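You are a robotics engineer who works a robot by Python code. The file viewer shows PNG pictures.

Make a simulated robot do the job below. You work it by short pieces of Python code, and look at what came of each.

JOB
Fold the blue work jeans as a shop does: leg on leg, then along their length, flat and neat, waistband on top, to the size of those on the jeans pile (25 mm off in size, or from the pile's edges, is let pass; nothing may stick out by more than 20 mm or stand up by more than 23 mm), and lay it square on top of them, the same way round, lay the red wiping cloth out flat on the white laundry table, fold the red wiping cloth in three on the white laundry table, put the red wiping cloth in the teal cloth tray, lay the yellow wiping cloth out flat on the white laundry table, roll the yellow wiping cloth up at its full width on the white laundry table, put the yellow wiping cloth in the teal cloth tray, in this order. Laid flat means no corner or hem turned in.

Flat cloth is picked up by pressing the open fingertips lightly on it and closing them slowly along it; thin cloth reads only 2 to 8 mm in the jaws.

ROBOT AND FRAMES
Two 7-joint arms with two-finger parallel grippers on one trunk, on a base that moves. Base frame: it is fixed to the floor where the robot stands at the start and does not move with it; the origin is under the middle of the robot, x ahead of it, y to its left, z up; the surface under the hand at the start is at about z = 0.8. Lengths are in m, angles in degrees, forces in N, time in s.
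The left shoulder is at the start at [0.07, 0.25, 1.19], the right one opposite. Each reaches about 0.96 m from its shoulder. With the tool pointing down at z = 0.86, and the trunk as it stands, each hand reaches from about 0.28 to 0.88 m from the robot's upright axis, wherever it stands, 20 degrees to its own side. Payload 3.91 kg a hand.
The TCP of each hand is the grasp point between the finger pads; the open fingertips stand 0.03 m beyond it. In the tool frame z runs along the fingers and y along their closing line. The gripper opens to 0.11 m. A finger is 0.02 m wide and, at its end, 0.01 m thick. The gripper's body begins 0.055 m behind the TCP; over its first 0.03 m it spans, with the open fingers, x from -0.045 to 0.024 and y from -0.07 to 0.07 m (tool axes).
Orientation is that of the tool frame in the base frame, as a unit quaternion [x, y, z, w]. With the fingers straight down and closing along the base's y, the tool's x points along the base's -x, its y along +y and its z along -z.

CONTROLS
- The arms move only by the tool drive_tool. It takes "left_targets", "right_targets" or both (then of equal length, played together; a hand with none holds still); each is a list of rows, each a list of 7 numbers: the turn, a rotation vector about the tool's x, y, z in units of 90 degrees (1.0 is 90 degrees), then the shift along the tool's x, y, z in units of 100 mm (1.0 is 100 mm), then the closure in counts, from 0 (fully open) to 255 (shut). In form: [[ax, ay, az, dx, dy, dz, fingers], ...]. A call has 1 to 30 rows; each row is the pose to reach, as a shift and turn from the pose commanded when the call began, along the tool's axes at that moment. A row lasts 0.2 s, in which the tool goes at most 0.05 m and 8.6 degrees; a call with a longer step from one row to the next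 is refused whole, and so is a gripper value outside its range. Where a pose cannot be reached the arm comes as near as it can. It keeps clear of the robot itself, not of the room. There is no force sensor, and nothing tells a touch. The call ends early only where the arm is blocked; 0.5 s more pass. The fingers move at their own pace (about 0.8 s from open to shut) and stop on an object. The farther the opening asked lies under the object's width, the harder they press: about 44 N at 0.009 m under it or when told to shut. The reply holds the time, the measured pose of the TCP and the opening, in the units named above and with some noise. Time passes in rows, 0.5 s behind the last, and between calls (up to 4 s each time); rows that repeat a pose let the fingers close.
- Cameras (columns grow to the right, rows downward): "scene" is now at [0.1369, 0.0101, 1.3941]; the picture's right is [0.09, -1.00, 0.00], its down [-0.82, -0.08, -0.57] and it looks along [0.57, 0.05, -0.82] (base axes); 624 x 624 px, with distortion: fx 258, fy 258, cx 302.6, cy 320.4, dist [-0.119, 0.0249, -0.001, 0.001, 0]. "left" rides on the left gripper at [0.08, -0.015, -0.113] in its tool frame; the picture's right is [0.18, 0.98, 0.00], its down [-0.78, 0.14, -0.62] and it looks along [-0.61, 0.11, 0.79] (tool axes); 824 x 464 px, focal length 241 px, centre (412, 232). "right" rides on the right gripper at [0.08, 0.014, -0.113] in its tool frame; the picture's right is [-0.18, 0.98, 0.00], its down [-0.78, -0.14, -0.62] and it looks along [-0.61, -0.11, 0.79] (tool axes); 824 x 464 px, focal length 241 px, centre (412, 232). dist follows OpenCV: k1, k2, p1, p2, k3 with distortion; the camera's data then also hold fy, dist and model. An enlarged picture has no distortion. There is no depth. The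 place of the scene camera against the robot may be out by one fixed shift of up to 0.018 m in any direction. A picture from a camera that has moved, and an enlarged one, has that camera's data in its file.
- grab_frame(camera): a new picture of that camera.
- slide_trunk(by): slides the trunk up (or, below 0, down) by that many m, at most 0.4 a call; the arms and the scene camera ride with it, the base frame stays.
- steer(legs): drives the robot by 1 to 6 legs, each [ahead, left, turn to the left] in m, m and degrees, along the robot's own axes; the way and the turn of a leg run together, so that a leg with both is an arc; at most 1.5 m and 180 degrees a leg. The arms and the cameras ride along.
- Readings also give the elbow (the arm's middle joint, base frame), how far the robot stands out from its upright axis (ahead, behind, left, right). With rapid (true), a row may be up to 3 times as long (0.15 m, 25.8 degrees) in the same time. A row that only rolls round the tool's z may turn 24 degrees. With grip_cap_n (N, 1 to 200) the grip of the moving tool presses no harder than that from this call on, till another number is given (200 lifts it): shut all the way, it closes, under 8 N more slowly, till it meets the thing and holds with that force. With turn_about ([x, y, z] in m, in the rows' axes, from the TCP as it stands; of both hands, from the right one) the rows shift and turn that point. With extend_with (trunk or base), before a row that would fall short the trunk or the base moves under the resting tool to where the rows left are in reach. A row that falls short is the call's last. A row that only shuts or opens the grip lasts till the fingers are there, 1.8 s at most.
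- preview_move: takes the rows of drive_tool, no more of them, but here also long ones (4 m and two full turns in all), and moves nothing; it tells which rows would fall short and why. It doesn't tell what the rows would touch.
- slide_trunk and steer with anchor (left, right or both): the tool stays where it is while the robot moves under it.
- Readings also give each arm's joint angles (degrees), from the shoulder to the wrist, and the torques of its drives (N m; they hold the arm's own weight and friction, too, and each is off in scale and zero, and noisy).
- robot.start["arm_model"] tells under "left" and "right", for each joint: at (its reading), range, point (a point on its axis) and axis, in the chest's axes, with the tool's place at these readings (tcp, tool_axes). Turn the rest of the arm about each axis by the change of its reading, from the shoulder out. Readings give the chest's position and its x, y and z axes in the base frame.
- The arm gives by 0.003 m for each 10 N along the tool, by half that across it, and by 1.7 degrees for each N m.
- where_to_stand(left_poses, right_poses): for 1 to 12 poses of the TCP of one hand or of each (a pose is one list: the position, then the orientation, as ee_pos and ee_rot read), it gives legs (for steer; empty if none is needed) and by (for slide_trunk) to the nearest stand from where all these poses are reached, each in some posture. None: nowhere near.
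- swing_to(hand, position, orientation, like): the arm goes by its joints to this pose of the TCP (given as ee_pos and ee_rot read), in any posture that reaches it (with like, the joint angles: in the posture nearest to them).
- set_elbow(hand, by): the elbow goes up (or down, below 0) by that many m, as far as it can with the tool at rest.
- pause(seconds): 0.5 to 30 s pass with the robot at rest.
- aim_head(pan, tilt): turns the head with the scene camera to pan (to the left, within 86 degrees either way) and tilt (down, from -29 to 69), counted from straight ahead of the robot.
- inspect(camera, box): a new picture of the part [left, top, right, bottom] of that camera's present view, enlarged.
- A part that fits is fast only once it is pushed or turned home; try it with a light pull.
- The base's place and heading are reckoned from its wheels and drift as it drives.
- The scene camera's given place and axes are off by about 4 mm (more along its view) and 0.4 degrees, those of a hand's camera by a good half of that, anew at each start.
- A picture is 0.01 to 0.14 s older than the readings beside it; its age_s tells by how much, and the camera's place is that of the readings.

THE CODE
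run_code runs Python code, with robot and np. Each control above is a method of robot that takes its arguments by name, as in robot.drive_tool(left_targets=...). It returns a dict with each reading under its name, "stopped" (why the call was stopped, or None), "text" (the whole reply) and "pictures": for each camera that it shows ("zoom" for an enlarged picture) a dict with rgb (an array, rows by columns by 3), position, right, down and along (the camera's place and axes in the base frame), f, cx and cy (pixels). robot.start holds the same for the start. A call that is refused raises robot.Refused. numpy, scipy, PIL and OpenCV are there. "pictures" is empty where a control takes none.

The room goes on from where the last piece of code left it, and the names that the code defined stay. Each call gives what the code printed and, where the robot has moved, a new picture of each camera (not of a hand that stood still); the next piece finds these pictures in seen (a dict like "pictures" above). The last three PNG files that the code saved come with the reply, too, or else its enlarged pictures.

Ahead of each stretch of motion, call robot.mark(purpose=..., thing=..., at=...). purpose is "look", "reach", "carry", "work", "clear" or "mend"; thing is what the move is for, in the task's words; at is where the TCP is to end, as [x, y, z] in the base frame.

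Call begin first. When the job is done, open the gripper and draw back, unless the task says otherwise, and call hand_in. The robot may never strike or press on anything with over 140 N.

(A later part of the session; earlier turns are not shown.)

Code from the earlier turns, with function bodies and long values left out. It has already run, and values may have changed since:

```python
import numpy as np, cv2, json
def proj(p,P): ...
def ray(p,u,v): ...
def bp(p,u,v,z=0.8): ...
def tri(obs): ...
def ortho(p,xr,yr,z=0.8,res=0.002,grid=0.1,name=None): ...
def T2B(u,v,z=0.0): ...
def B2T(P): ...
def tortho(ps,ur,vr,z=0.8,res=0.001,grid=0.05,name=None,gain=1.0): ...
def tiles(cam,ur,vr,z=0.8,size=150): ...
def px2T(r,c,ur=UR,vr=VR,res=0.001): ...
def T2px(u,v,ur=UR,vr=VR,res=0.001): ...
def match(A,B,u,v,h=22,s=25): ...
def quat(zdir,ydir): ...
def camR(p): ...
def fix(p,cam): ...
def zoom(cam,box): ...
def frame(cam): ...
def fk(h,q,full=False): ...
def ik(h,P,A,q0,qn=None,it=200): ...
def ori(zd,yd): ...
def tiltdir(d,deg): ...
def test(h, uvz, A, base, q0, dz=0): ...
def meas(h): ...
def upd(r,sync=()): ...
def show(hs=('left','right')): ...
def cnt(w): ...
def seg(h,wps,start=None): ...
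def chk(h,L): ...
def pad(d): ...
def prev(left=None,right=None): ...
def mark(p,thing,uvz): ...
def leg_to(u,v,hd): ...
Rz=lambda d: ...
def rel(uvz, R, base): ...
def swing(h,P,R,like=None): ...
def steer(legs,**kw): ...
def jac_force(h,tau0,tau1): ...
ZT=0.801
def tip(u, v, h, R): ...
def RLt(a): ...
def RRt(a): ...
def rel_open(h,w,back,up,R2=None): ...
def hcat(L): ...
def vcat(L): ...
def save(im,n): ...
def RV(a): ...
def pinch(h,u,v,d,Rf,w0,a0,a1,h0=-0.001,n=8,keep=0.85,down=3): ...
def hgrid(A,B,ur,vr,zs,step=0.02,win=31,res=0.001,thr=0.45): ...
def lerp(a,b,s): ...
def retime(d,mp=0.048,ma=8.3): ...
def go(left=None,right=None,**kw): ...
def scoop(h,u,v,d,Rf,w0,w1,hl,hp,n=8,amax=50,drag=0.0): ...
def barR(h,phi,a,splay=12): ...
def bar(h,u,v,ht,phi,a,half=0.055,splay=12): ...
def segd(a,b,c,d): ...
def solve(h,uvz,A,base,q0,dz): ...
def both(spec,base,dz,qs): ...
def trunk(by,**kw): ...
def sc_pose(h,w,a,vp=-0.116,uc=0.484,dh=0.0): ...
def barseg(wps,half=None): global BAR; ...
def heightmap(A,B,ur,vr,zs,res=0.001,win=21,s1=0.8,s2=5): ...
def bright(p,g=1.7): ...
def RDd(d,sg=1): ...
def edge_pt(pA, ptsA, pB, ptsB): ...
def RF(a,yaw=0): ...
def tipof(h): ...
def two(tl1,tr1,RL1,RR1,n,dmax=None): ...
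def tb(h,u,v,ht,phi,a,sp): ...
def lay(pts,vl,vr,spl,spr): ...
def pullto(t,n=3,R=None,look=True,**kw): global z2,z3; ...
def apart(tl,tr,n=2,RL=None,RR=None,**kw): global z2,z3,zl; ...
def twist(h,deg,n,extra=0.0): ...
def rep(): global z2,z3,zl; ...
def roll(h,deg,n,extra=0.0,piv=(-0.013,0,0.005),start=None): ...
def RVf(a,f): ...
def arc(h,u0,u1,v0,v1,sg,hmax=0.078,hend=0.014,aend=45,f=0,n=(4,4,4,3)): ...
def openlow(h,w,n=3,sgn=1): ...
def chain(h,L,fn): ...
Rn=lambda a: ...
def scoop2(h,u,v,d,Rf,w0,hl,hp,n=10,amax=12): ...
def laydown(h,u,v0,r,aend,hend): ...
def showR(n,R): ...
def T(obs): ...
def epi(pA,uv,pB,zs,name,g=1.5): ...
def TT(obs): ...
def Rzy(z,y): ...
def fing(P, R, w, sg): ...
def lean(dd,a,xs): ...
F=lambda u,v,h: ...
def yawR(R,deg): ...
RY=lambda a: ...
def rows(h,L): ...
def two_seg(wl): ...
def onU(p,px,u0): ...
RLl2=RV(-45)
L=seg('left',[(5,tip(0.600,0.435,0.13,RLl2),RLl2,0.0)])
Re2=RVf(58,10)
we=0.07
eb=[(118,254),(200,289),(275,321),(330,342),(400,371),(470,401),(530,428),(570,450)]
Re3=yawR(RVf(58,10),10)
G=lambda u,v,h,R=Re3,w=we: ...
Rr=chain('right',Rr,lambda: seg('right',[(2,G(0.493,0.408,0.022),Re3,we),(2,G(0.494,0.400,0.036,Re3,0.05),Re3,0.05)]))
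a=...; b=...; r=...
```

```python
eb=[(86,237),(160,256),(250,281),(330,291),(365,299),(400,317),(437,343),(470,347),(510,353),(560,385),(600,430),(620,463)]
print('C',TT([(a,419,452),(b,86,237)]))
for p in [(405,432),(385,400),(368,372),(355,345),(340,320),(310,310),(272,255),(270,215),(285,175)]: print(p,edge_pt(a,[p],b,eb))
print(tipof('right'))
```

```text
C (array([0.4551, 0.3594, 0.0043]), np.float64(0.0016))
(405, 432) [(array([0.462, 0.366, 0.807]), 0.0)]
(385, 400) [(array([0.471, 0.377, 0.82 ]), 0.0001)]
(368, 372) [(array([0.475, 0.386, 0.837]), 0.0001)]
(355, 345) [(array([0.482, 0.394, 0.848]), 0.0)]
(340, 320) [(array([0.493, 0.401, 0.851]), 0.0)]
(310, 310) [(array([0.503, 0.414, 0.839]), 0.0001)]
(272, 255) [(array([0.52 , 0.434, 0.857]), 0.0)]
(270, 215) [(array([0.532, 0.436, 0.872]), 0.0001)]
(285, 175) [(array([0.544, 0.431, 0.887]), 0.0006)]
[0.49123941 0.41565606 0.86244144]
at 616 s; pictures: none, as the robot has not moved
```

```python
Re4=yawR(RVf(70,10),10); we=0.108
G=lambda u,v,h,R=Re4,w=we: fing((u,v,h),R,w,-1)
Rr=seg('right',[(2,G(0.495,0.385,0.025,yawR(RVf(64,10),10),0.08),yawR(RVf(64,10),10),0.08),(3,G(0.500,0.382,0.0075),Re4,we)])
r=prev(None,Rr)
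if 'every row' in r['text']:
    mark('mend','yellow wiping cloth',G(0.500,0.382,0.0075))
    r=go(None,Rr)
    a=zoom('scene',[275,295,375,395]); save(bright(a,1.5),'z1.png')
    b=zoom('right',[260,90,500,270]); save(bright(b,1.5),'z3.png')
```

```text
{'right': (np.float64(0.008), np.float64(3.0))} 5
every row is in reach
t 616.9 stopped None base [0.0438, 0.4404, -5.5] chest z 1.2792
right uvz [0.495  0.3737 0.8752] err mm [-1.2  0.1  1.2] rot err 0.3 w 0.1077 q [42.5, 45.4, -77.7, 97.1, 135.0, -33.6, -6.1] tau [16.42, 7.27, 7.55, 4.02, 0.39, -0.33, -0.25]
at 617 s; pictures: scene, right, z1.png, z3.png
```

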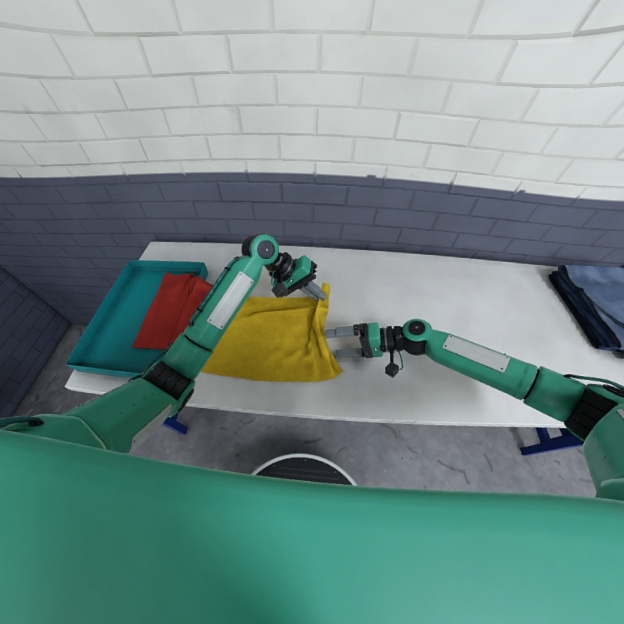

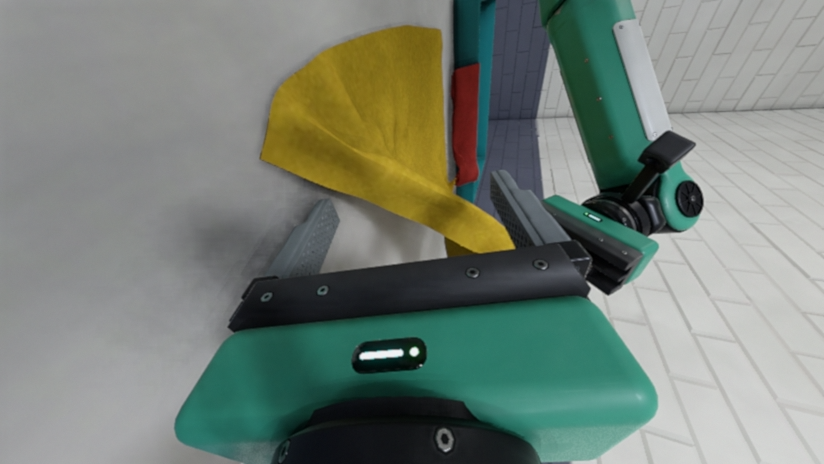

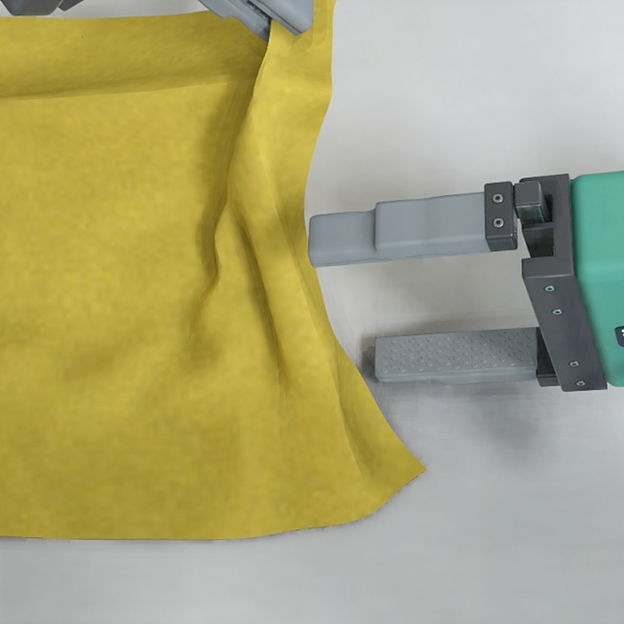

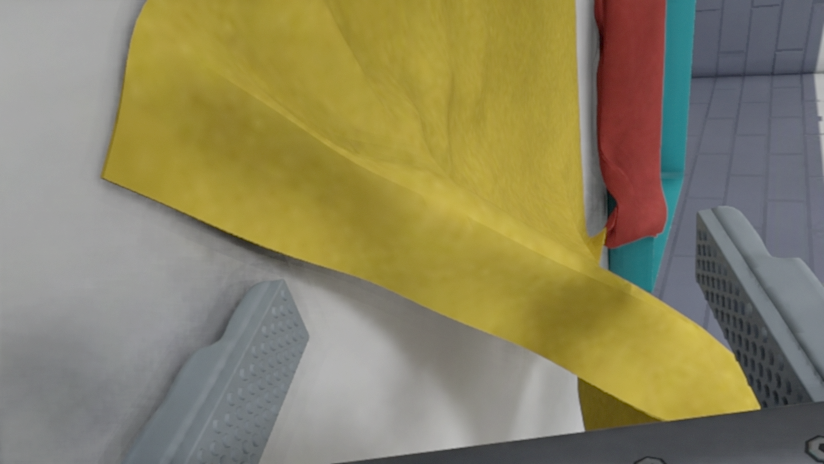

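```python
eb=[(102,178),(170,209),(230,237),(290,258),(360,279),(430,311),(500,338),(545,357),(600,390),(660,419)]
print('C',TT([(a,425,469),(b,102,178)]))
for p in [(405,447),(385,418),(367,383),(350,357),(335,335),(322,305),(313,272),(305,210),(312,165)]: print(p,edge_pt(a,[p],b,eb))
```

```text
C (array([ 0.4497,  0.3558, -0.0013]), np.float64(0.0019))
(405, 447) [(array([0.459, 0.365, 0.797]), 0.0001)]
(385, 418) [(array([0.471, 0.375, 0.801]), 0.0)]
(367, 383) [(array([0.483, 0.384, 0.811]), 0.0001)]
(350, 357) [(array([0.493, 0.393, 0.817]), 0.0001)]
(335, 335) [(array([0.501, 0.401, 0.823]), 0.0001)]
(322, 305) [(array([0.511, 0.408, 0.83 ]), 0.0002)]
(313, 272) [(array([0.522, 0.414, 0.843]), 0.0001)]
(305, 210) [(array([0.538, 0.42 , 0.87 ]), 0.0001)]
(312, 165) [(array([0.549, 0.419, 0.89 ]), 0.0)]
at 617 s; pictures: none, as the robot has not moved
```

```python
Re5=yawR(RVf(70,10),16)
G=lambda u,v,h,R=Re5,w=we: fing((u,v,h),R,w,-1)
Rr=seg('right',[(2,G(0.516,0.395,0.0064),Re5,we),(3,G(0.514,0.438,0.0064),Re5,we)])
r=prev(None,Rr)
if 'every row' in r['text']:
    mark('reach','yellow wiping cloth',G(0.514,0.438,0.0064))
    r=go(None,Rr)
    a=zoom('scene',[275,295,375,395]); save(bright(a,1.5),'z1.png')
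    b=zoom('right',[260,90,500,270]); save(bright(b,1.5),'z3.png')
```

```text
{'right': (np.float64(0.0178), np.float64(3.0))} 5
every row is in reach
t 618.5 stopped None base [0.0438, 0.4404, -5.5] chest z 1.2788
right uvz [0.5098 0.4304 0.8732] err mm [-1.2  1.1  0.3] rot err 0.1 w 0.1077 q [46.5, 36.8, -80.1, 90.6, 133.1, -37.4, -4.6] tau [19.42, 5.43, 8.51, 4.48, 0.43, -0.3, -0.25]
at 618 s; pictures: scene, right, z1.png, z3.png
```

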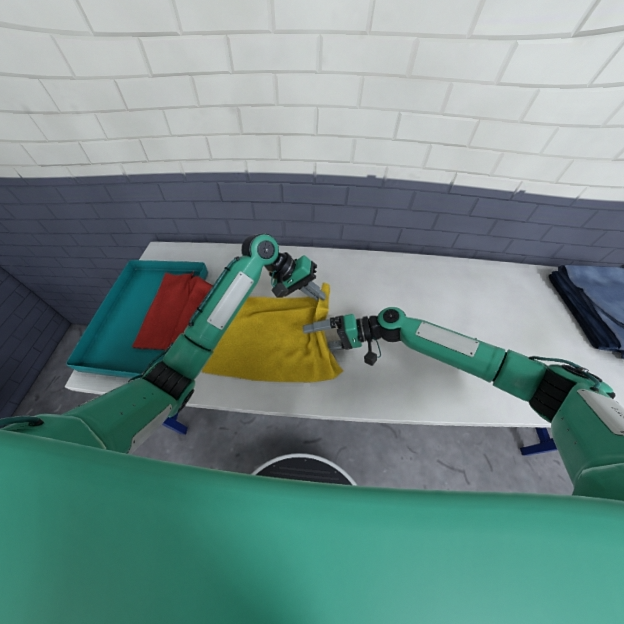

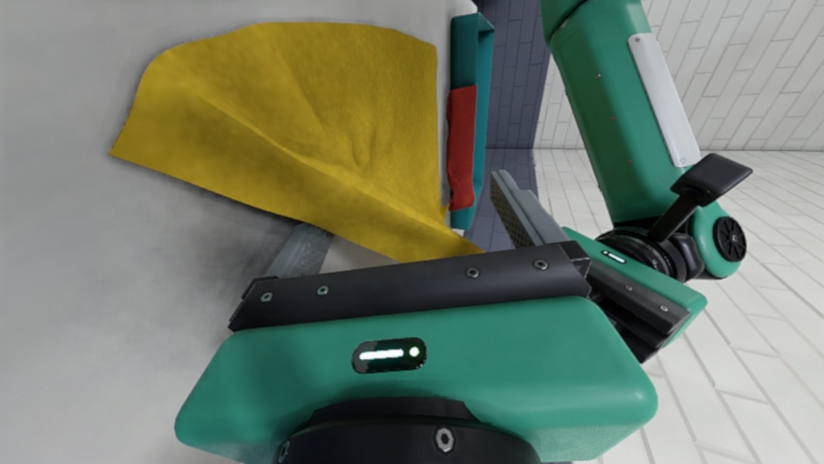

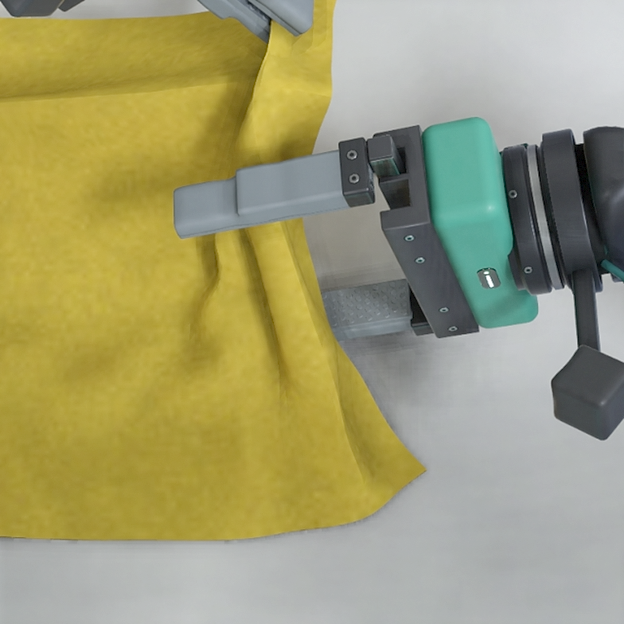

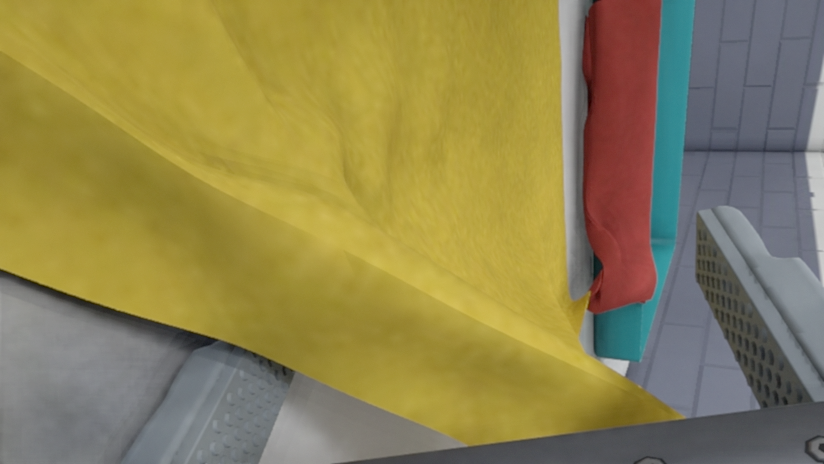

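```python
Re6=yawR(RVf(66,14),6)
Rr=seg('right',[(2,G(0.513,0.432,0.019),Re5,we),(4,G(0.492,0.398,0.036,Re6),Re6,we)])
RLl3=RV(-25)
L=seg('left',[(2,tip(0.603,0.433,0.122,RLl2),RLl2,0.0),(4,tip(0.628,0.425,0.065,RLl3),RLl3,0.0)])
r=prev(L,Rr)
if 'every row' in r['text']:
    mark('reach','yellow wiping cloth',G(0.492,0.398,0.036,Re6))
    r=go(L,Rr)
    a=zoom('scene',[275,295,375,395]); save(bright(a,1.5),'z1.png')
    b=zoom('right',[260,90,500,270]); save(bright(b,1.5),'z3.png')
```

```text
{'left': (np.float64(0.0203), np.float64(5.0)), 'right': (np.float64(0.0137), np.float64(3.6))} 6
every row is in reach
t 620.2 stopped None base [0.0438, 0.4404, -5.5] chest z 1.2791
left uvz [0.6285 0.4364 0.8955] err mm [ 0.5 -1.3  2.3] rot err 0.3 w 0.0022 q [39.9, 7.0, -39.3, 78.6, 49.1, -90.0, 40.4] tau [22.47, -2.69, 4.28, 7.66, -0.07, 0.44, 0.16]
right uvz [0.4839 0.3957 0.9039] err mm [-1.2  1.   1.2] rot err 0.4 w 0.1077 q [51.7, 47.6, -89.7, 107.7, 122.8, -14.9, 11.6] tau [16.09, 5.44, 7.99, 3.11, 0.12, -0.04, -0.15]
at 620 s; pictures: scene, right, left, z1.png, z3.png
```

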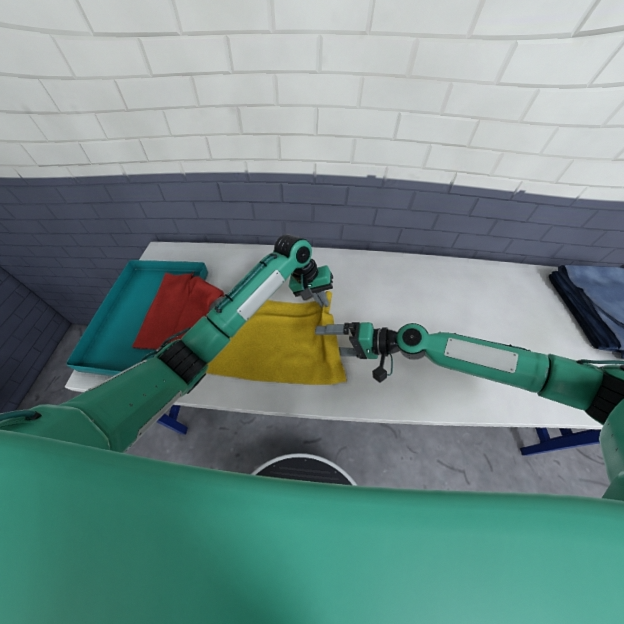

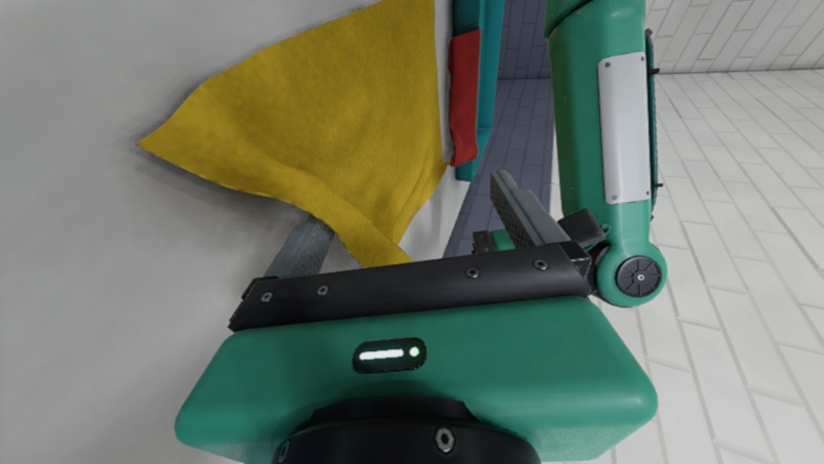

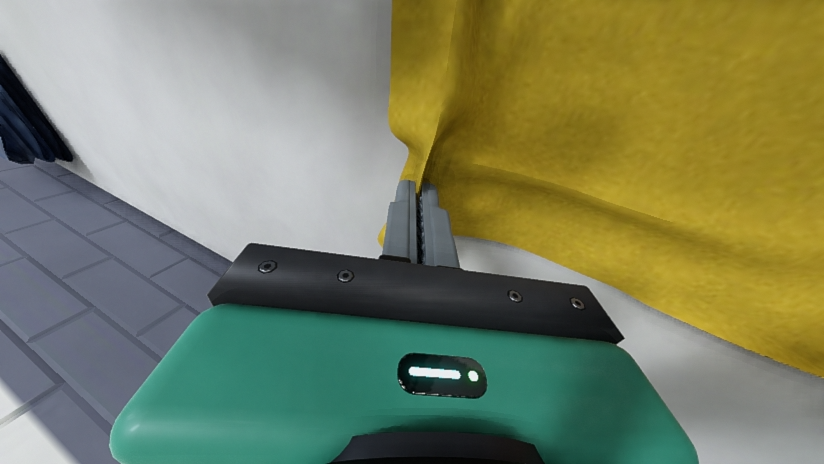

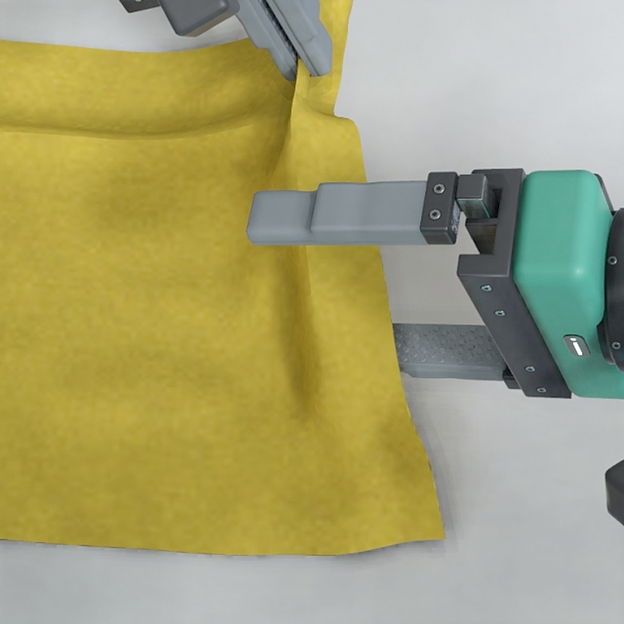

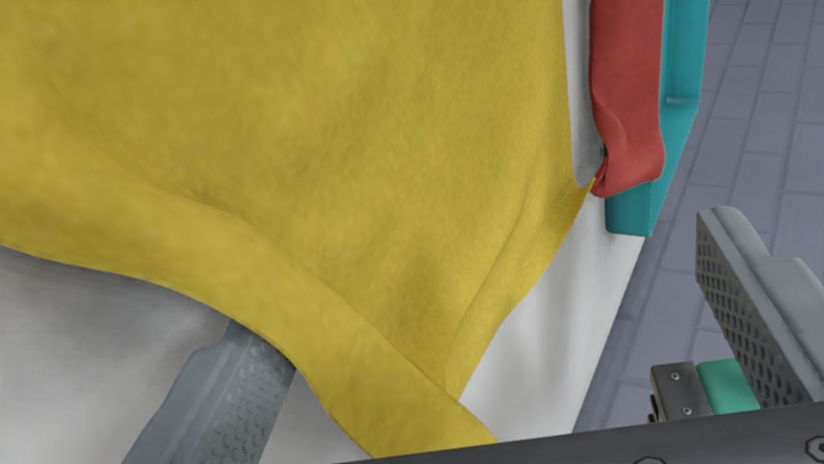

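```python
Re7=yawR(RVf(58,16),5)
Rr=seg('right',[(3,G(0.492,0.401,0.037,Re6,0.05),Re6,0.05),(3,G(0.492,0.401,0.038,Re7,0.002),Re7,0.0),(2,None,None,0.0)])
r=prev(None,Rr)
if 'every row' in r['text']:
    mark('reach','yellow wiping cloth',G(0.492,0.401,0.038,Re7,0.002))
    r=go(None,Rr)
    a=zoom('scene',[275,285,375,385]); save(bright(a,1.5),'z1.png')
    b=zoom('right',[300,110,500,260]); save(bright(b,1.5),'z3.png')
```

```text
{'right': (np.float64(0.0099), np.float64(2.8))} 8
every row is in reach
t 622.0 stopped None base [0.0438, 0.4404, -5.5] chest z 1.2795
right uvz [0.4857 0.3799 0.8601] err mm [0.1 0.8 0.7] rot err 0.3 w 0.0019 q [63.2, 45.7, -108.0, 106.3, 115.8, -4.5, 20.4] tau [18.4, 5.17, 7.17, 2.73, -0.12, 0.02, -0.12]
at 622 s; pictures: scene, right, z1.png, z3.png
```

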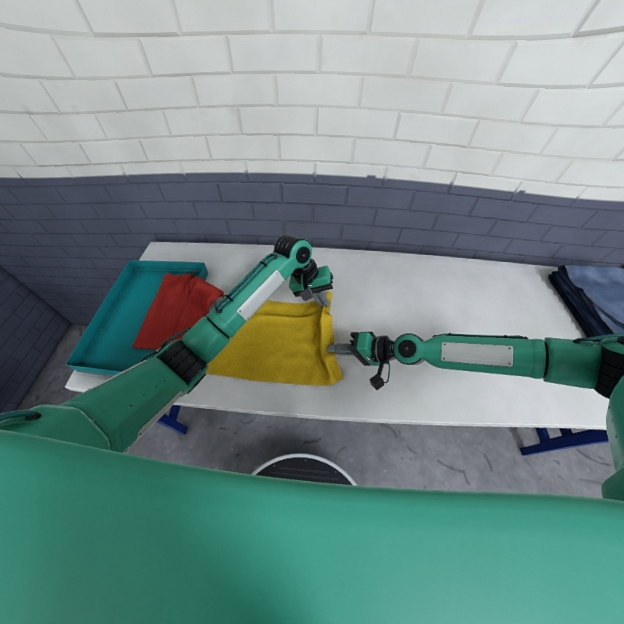

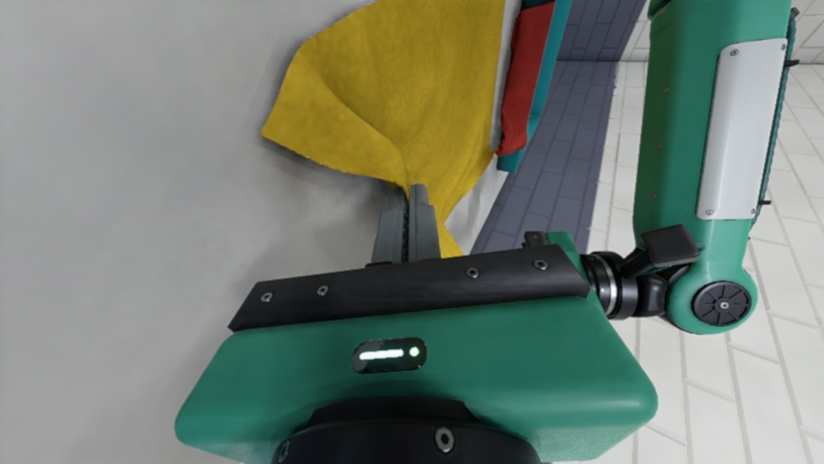

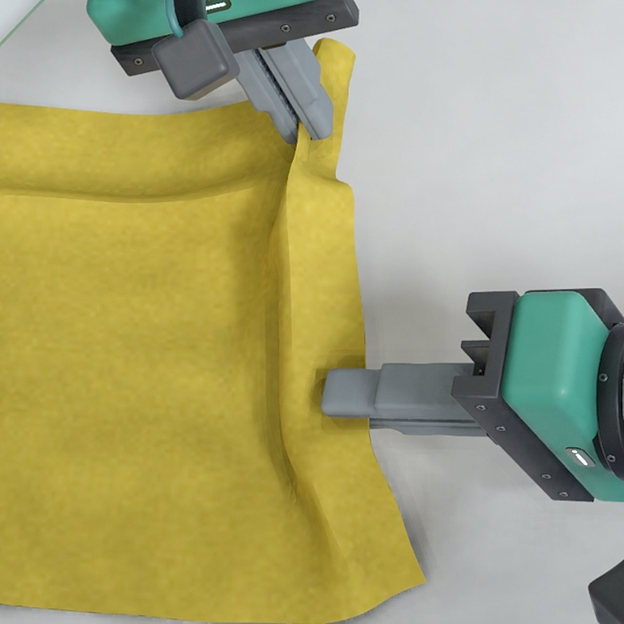

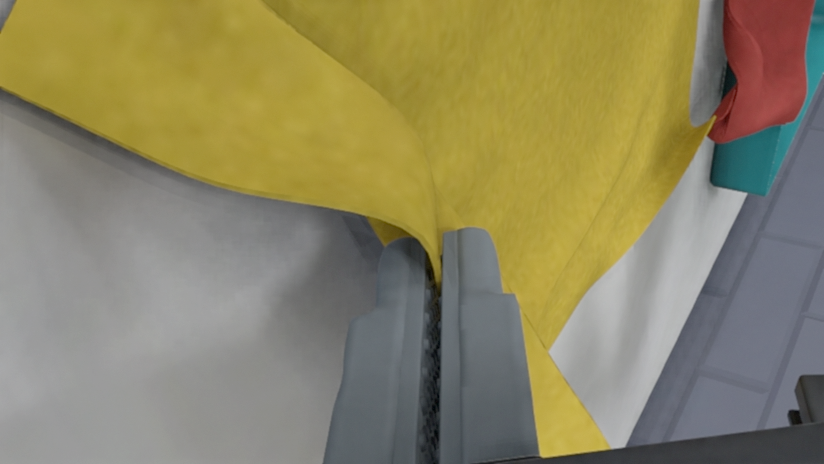

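```python
RRs=RVf(15,20)
L=seg('left',[(2,tip(0.628,0.425,0.072,RLl3),RLl3,0.035),(3,tip(0.630,0.42,0.11,RV(-10)),RV(-10),0.06),(4,tip(0.625,0.385,0.115,RV(15)),RV(15),0.06)])
Rr=seg('right',[(2,None,None,0.0),(3,tip(0.482,0.385,0.052,RVf(42,18)),RVf(42,18),0.0),(4,tip(0.476,0.385,0.075,RRs),RRs,0.0)])
r=prev(L,Rr)
if 'every row' in r['text']:
    mark('work','yellow wiping cloth',tip(0.476,0.385,0.075,RRs))
    r=go(L,Rr)
    a=zoom('scene',[265,275,385,395]); save(bright(a,1.5),'z1.png')
    c=zoom('left',[290,0,530,230]); save(bright(c,1.5),'z2.png')
```

```text
{'left': (np.float64(0.0184), np.float64(6.3)), 'right': (np.float64(0.0103), np.float64(6.8))} 9
right hand would fall short: row 6, 7, 8, 9 (row 6: joint 3, 5 at its end (1 is at the shoulder); short by 0.004 m and 4.0 degrees; another posture of the arm reaches the last pose; with extend_with the robot looks for a place from which the rows are in reach)
at 622 s; pictures: scene
```

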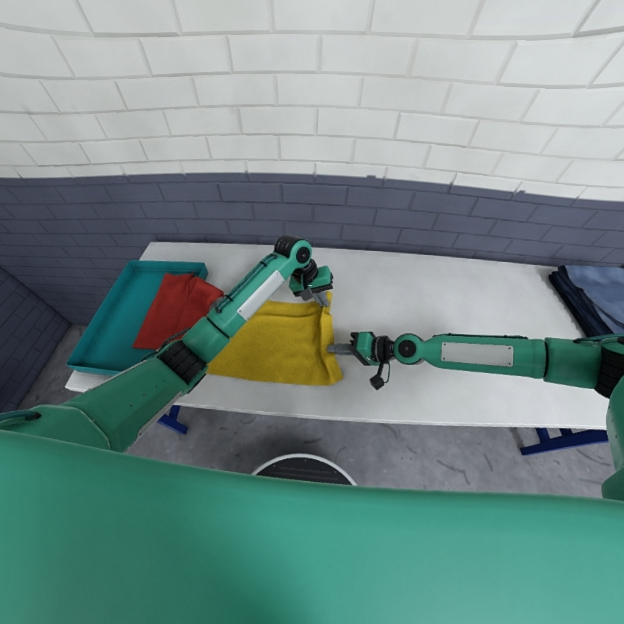

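```python
for f1,y1 in [(6,5),(8,10),(0,5)]:
    Ra=yawR(RVf(48,f1),y1); Rb=yawR(RVf(30,f1+6),y1/2)
    Rr=seg('right',[(2,tip(0.486,0.395,0.047,Ra),Ra,0.0),(3,tip(0.480,0.385,0.06,Rb),Rb,0.0),(4,tip(0.476,0.385,0.075,RRs),RRs,0.0)])
    r=prev(L,Rr)
    if 'every row' in r['text']: print(f1,y1); break
```

```text
{'left': (np.float64(0.0184), np.float64(6.3)), 'right': (np.float64(0.008), np.float64(7.1))} 9
right hand would fall short: row 4, 5, 6, 7, 8, 9 (row 4: joint 3 at its end (1 is at the shoulder); short by 0.006 m and 5.0 degrees; another posture of the arm reaches the last pose; with extend_with the robot looks for a place from which the rows are in reach)
{'left': (np.float64(0.0184), np.float64(6.3)), 'right': (np.float64(0.0083), np.float64(7.9))} 9
every row is in reach
8 10
at 622 s; pictures: scene
```

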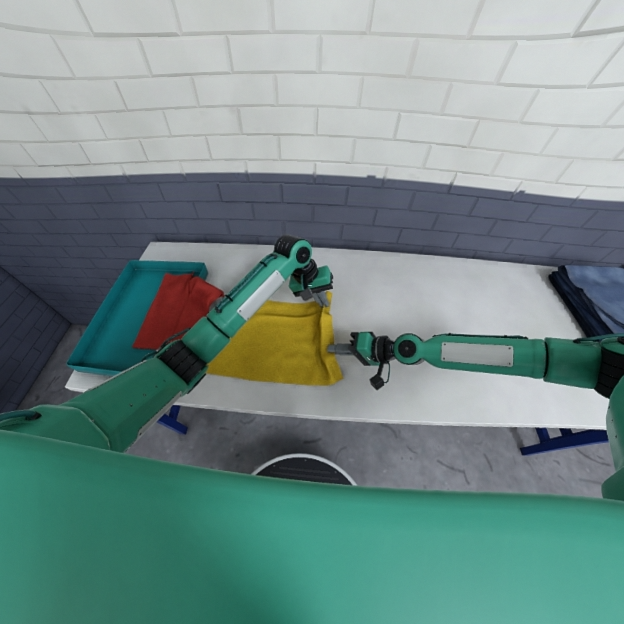

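```python
Ra=yawR(RVf(48,8),13); Rb=yawR(RVf(30,13),7)
Rr=seg('right',[(3,tip(0.486,0.395,0.047,Ra),Ra,0.0),(4,tip(0.480,0.385,0.06,Rb),Rb,0.0),(4,tip(0.476,0.385,0.075,RRs),RRs,0.0)])
L=seg('left',[(3,tip(0.628,0.425,0.072,RLl3),RLl3,0.035),(4,tip(0.630,0.42,0.11,RV(-10)),RV(-10),0.06),(4,tip(0.625,0.385,0.115,RV(15)),RV(15),0.06)])
r=prev(L,Rr)
if 'every row' in r['text']:
    mark('work','yellow wiping cloth',tip(0.476,0.385,0.075,RRs))
    r=go(L,Rr)
    a=zoom('scene',[265,275,385,395]); save(bright(a,1.5),'z1.png')
    c=zoom('left',[290,0,530,230]); save(bright(c,1.5),'z2.png')
```

```text
{'left': (np.float64(0.0159), np.float64(6.3)), 'right': (np.float64(0.0064), np.float64(6.1))} 11
every row is in reach
t 625.3 stopped None base [0.0438, 0.4404, -5.5] chest z 1.2793
left uvz [0.6243 0.3772 0.9454] err mm [-0.7  0.   0.4] rot err 0.3 w 0.0599 q [57.7, -7.5, -59.8, 62.5, 35.8, -113.0, 53.8] tau [25.01, -5.22, 5.73, 6.22, -0.3, -0.12, 0.0]
right uvz [0.4643 0.3788 0.9038] err mm [-1.4  1.1  0.6] rot err 0.4 w 0.0019 q [81.2, 33.5, -115.5, 122.1, 41.0, -58.2, 108.8] tau [19.8, 1.58, 7.19, 1.74, -0.58, -0.06, -0.14]
at 625 s; pictures: scene, right, left, z1.png, z2.png
```

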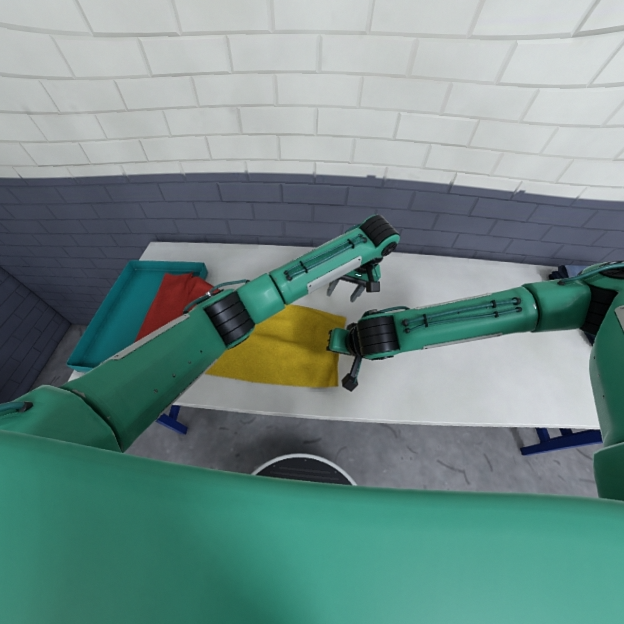

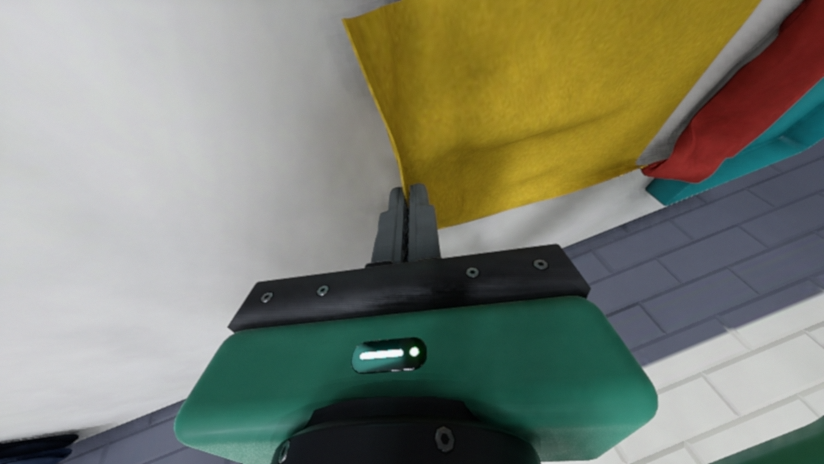

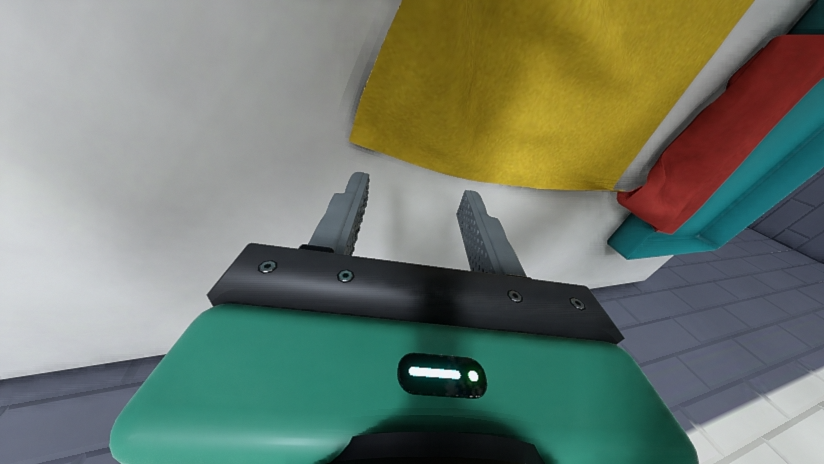

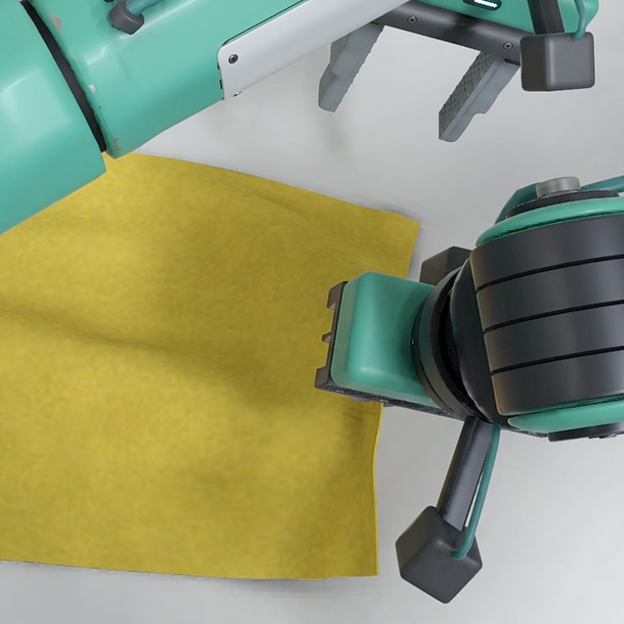

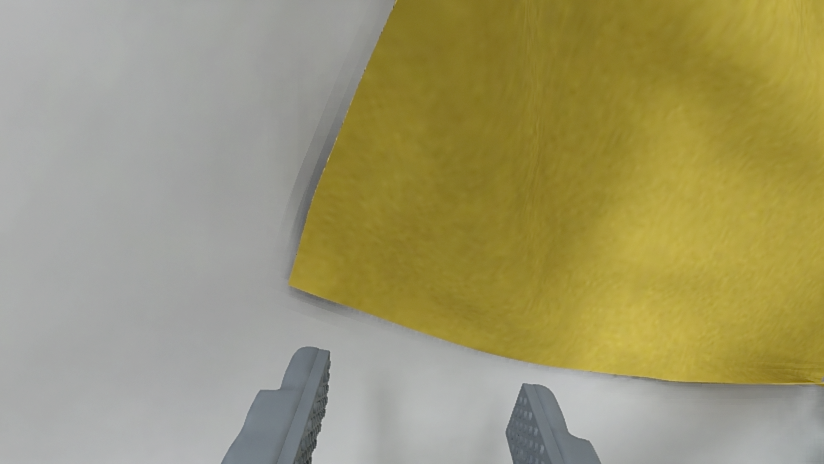

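```python
print('A',TT([(a,420,224),(c,289,284)]))
ec=[(289,284),(300,240),(320,180),(350,105),(375,48),(397,0)]
for p in [(414,247),(406,277)]: print(p,edge_pt(a,[p],c,ec))
Rp=frame('right'); print('C',TT([(a,378,575),(Rp,343,20)]))
for p in ec: print([np.round(B2T(bp(c,p[0],p[1],ZT+hh))[:2],3) for hh in (0.0,0.02,0.04)])
```

```text
A (array([0.6309, 0.3494, 0.0019]), np.float64(0.0018))
(414, 247) [(array([0.587, 0.357, 0.839]), 0.0)]
(406, 277) [(array([0.531, 0.368, 0.892]), 0.0002)]
C (array([0.3823, 0.3763, 0.0524]), np.float64(0.0024))
[array([0.633, 0.351]), array([0.626, 0.35 ]), array([0.619, 0.348])]
[array([0.612, 0.356]), array([0.606, 0.354]), array([0.601, 0.352])]
[array([0.585, 0.363]), array([0.582, 0.361]), array([0.579, 0.358])]
[array([0.557, 0.374]), array([0.556, 0.371]), array([0.555, 0.367])]
[array([0.537, 0.382]), array([0.538, 0.378]), array([0.538, 0.374])]
[array([0.521, 0.389]), array([0.523, 0.384]), array([0.525, 0.38 ])]
at 625 s; pictures: none, as the robot has not moved
```

```python
RRs2=RVf(-12,33)
Rr=seg('right',[(6,tip(0.482,0.435,0.105,RRs2),RRs2,0.0)])
RLs=RVf(8,0)
L=seg('left',[(6,tip(0.625,0.41,0.135,RLs),RLs,0.06)])
r=prev(L,Rr)
if 'every row' in r['text']:
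    mark('work','yellow wiping cloth',tip(0.482,0.435,0.105,RRs2))
    r=go(L,Rr)
    a=zoom('scene',[265,275,385,395]); save(bright(a,1.5),'z1.png')
    c=zoom('left',[290,0,530,230]); save(bright(c,1.5),'z2.png')
```

```text
{'left': (np.float64(0.0059), np.float64(1.2)), 'right': (np.float64(0.0114), np.float64(5.0))} 6
every row is in reach
t 627.1 stopped None base [0.0438, 0.4404, -5.5] chest z 1.2791
left uvz [0.6247 0.406  0.9654] err mm [-0.3  0.2 -0.3] rot err 0.2 w 0.0599 q [61.3, 1.5, -64.4, 71.9, 49.8, -108.3, 58.7] tau [26.06, -3.29, 7.08, 4.76, -0.33, -0.04, 0.02]
right uvz [0.464  0.442  0.9325] err mm [-1.7  1.7  1.9] rot err 0.3 w 0.0019 q [85.6, 8.2, -117.3, 115.4, 47.0, -91.1, 113.4] tau [21.47, 0.89, 8.21, 0.69, -0.67, -0.56, -0.18]
at 628 s; pictures: scene, right, left, z1.png, z2.png
```

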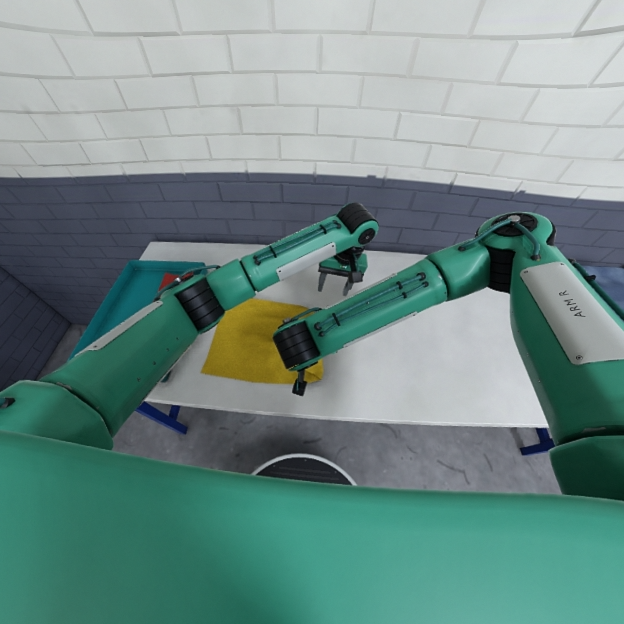

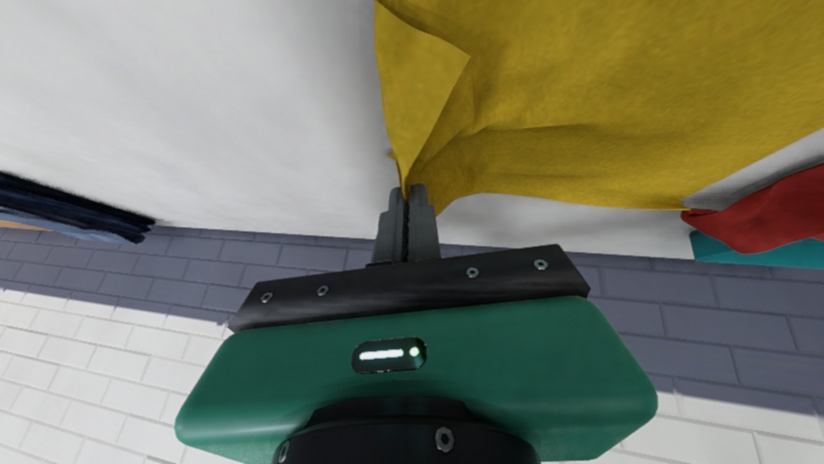

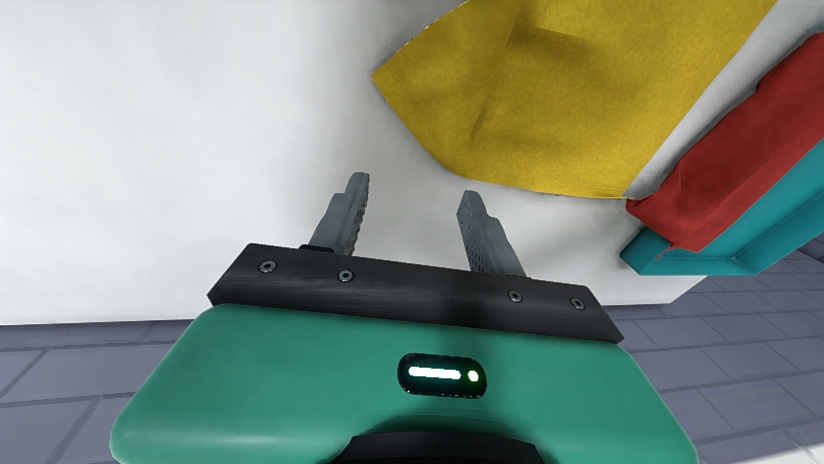

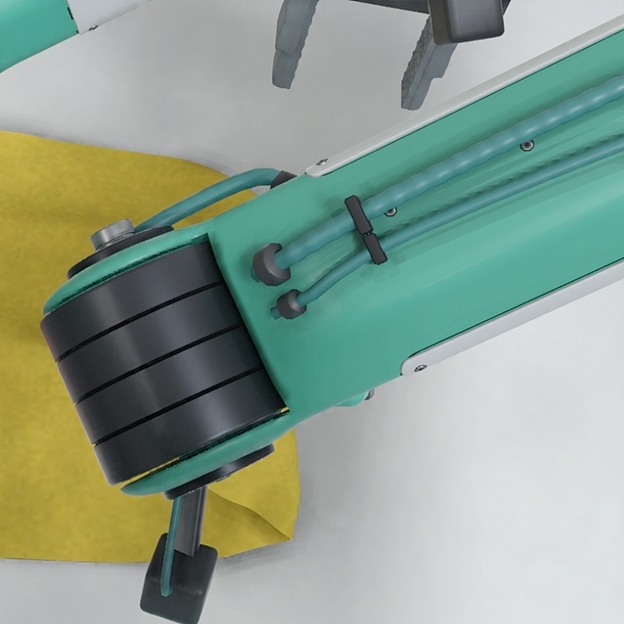

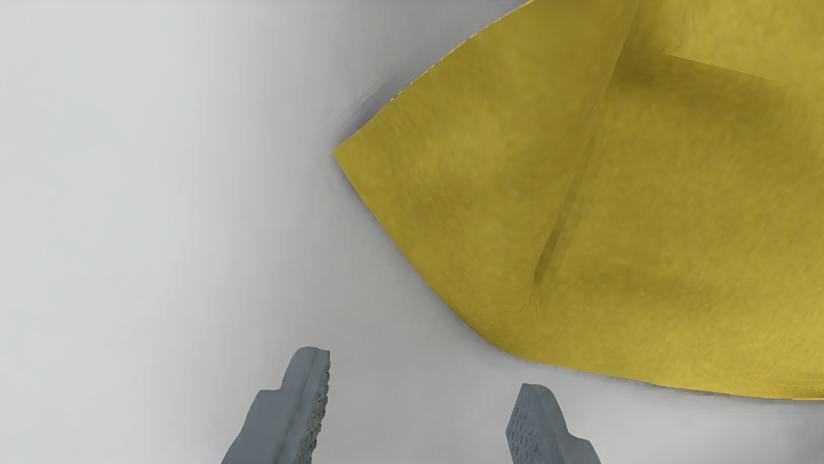

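```python
Ra=RVf(12,22); Rb=RVf(-20,22)
Rr=seg('right',[(4,tip(0.483,0.385,0.055,Ra),Ra,0.0),(3,tip(0.486,0.385,0.014,Ra),Ra,0.0),(4,tip(0.484,0.402,0.014,Rb),Rb,0.0)])
L=seg('left',[(11,tip(0.60,0.41,0.085,RLs),RLs,0.04)])
r=prev(L,Rr)
if 'every row' in r['text']:
    mark('work','yellow wiping cloth',tip(0.484,0.402,0.014,Rb))
    r=go(L,Rr)
    c=zoom('left',[290,0,530,230]); save(bright(c,1.5),'z2.png')
    b=zoom('right',[300,60,540,260]); save(bright(b,1.5),'z3.png')
```

```text
{'left': (np.float64(0.0051), np.float64(0.0)), 'right': (np.float64(0.0256), np.float64(8.0))} 11
every row is in reach
t 630.3 stopped None base [0.0438, 0.4404, -5.5] chest z 1.2775
left uvz [0.6013 0.4068 0.9157] err mm [ 1.3  1.  -0. ] rot err 0.2 w 0.0448 q [58.1, 3.2, -68.9, 74.0, 50.0, -104.2, 61.5] tau [24.47, -3.86, 7.62, 5.34, -0.23, -0.1, 0.12]
right uvz [0.4719 0.4131 0.8416] err mm [-0.8  1.6  0.5] rot err 0.4 w 0.0019 q [79.6, 7.6, -122.3, 103.6, 53.2, -85.4, 105.7] tau [20.89, -0.7, 7.37, 0.76, -0.45, -0.67, -0.25]
at 630 s; pictures: scene, right, left, z2.png, z3.png
```

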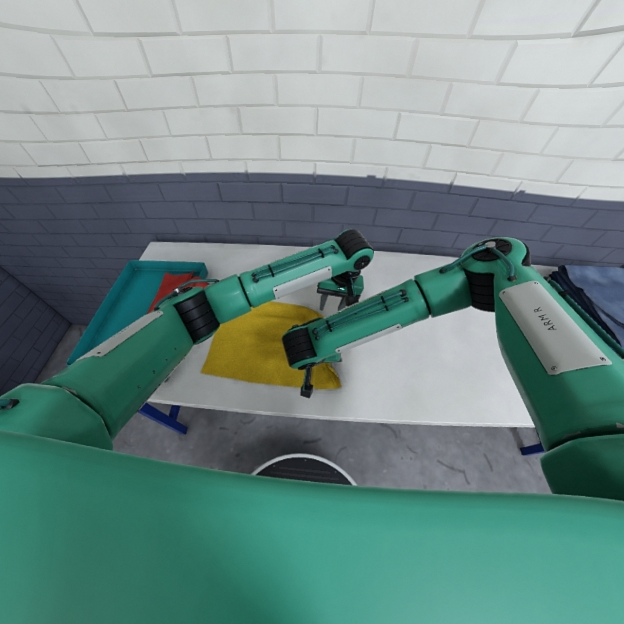

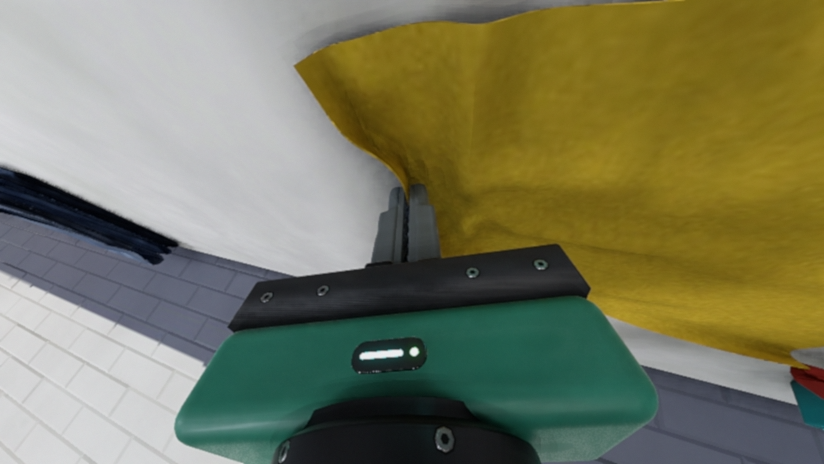

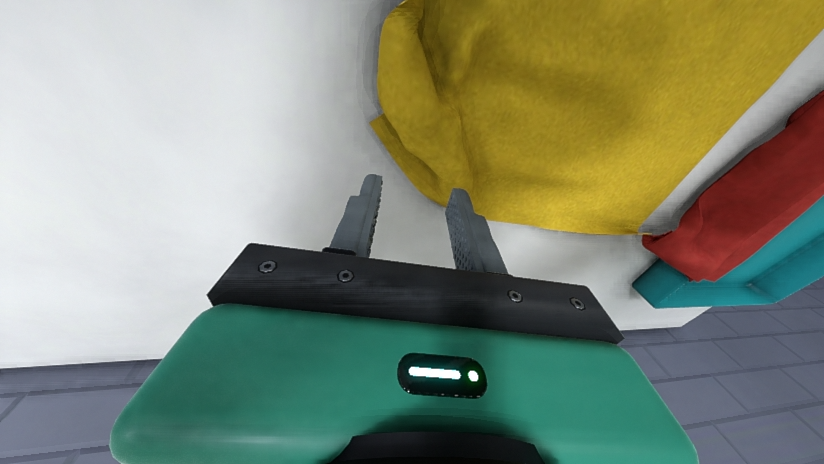

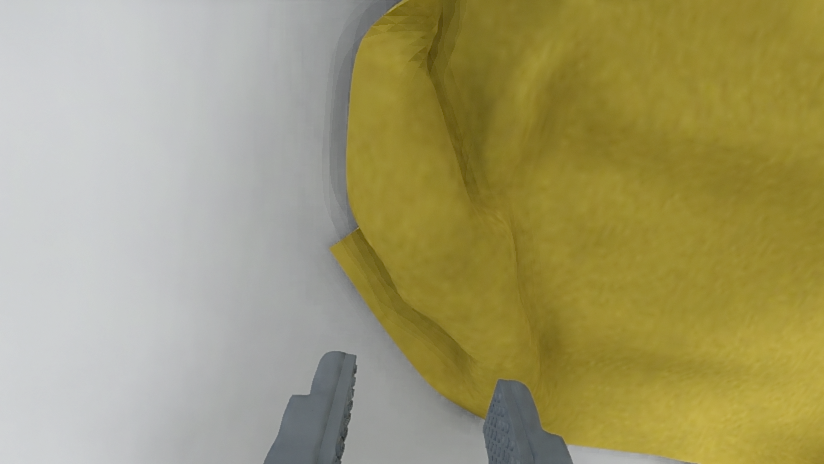

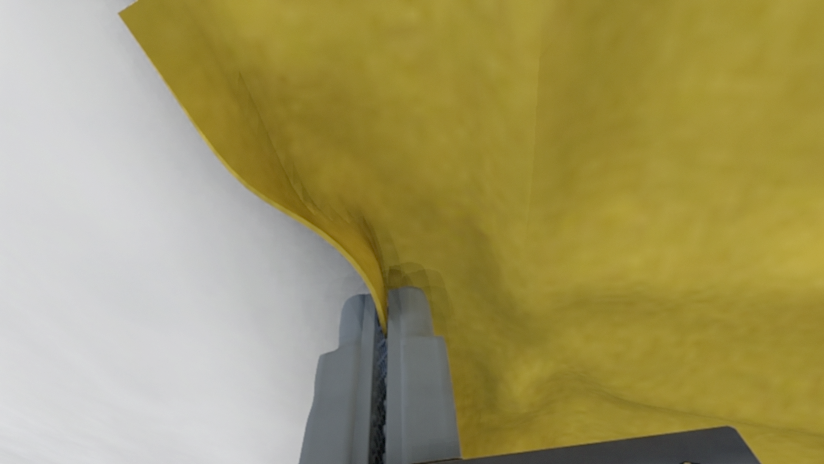

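```python
for n,p,hh in [('A',(331,247),0.002),('edge',(359,227),0.003),('side1',(380,330),0.002),('side2',(435,390),0.002),('foldline1',(400,300),0.01),('foldline2',(470,360),0.008),('fold',(348,130),0.012),('top',(400,8),0.025)]:
    print(n,np.round(B2T(bp(c,p[0],p[1],ZT+hh)),3))
Lp=frame('left'); save(tortho([Lp],(0.48,0.72),(0.33,0.63),ZT+0.002,0.0005,0.025,None,1.4),'o2.png')
```

```text
A [0.58  0.383 0.803]
edge [0.57  0.394 0.804]
side1 [0.615 0.409 0.803]
side2 [0.645 0.443 0.803]
foldline1 [0.596 0.415 0.811]
foldline2 [0.623 0.455 0.809]
fold [0.537 0.386 0.813]
top [0.503 0.398 0.826]
at 630 s; pictures: o2.png
```

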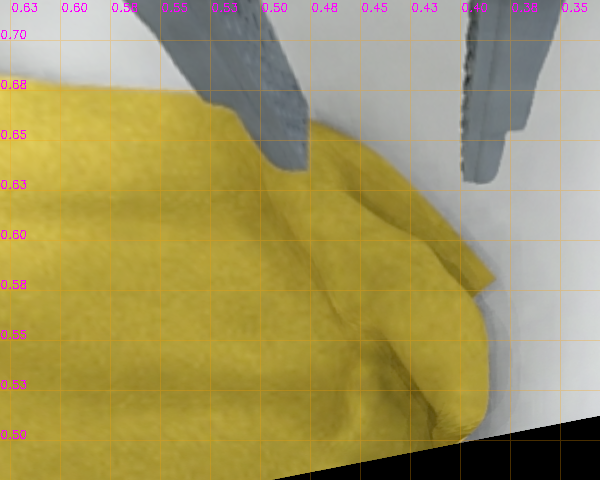

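```python
print('Q',np.round(B2T(bp(Lp,640,232,ZT+0.008)),3))
Rd1=yawR(RVf(0,0),25); Rd2=yawR(RVf(0,5),45)
L=seg('left',[(3,tip(0.597,0.388,0.03,Rd1),Rd1,0.0),(3,tip(0.594,0.391,-0.002,Rd1),Rd1,0.0)])
L=chain('left',L,lambda: seg('left',[(1,None,None,0.0),(4,tip(0.640,0.377,-0.002,yawR(RVf(0,2),35)),yawR(RVf(0,2),35),0.0),(4,tip(0.678,0.386,-0.002,Rd2),Rd2,0.0)]))
r=prev(L,None)
if 'every row' in r['text']:
    mark('mend','yellow wiping cloth',tip(0.678,0.386,-0.002,Rd2))
    r=go(L,None)
    a=zoom('scene',[265,275,385,395]); save(bright(a,1.5),'z1.png')
```

```text
Q [0.673 0.775 0.809]
{'left': (np.float64(0.0228), np.float64(8.7))} 15
every row is in reach
t 633.9 stopped None base [0.0438, 0.4404, -5.5] chest z 1.278
left uvz [0.6756 0.3831 0.8321] err mm [-0.5 -1.1  3.2] rot err 0.5 w 0.0 q [54.8, -6.7, -61.4, 47.6, 38.6, -86.8, 91.3] tau [21.95, -2.1, 3.59, 4.73, -0.73, 0.47, 0.08]
at 634 s; pictures: scene, left, z1.png
```

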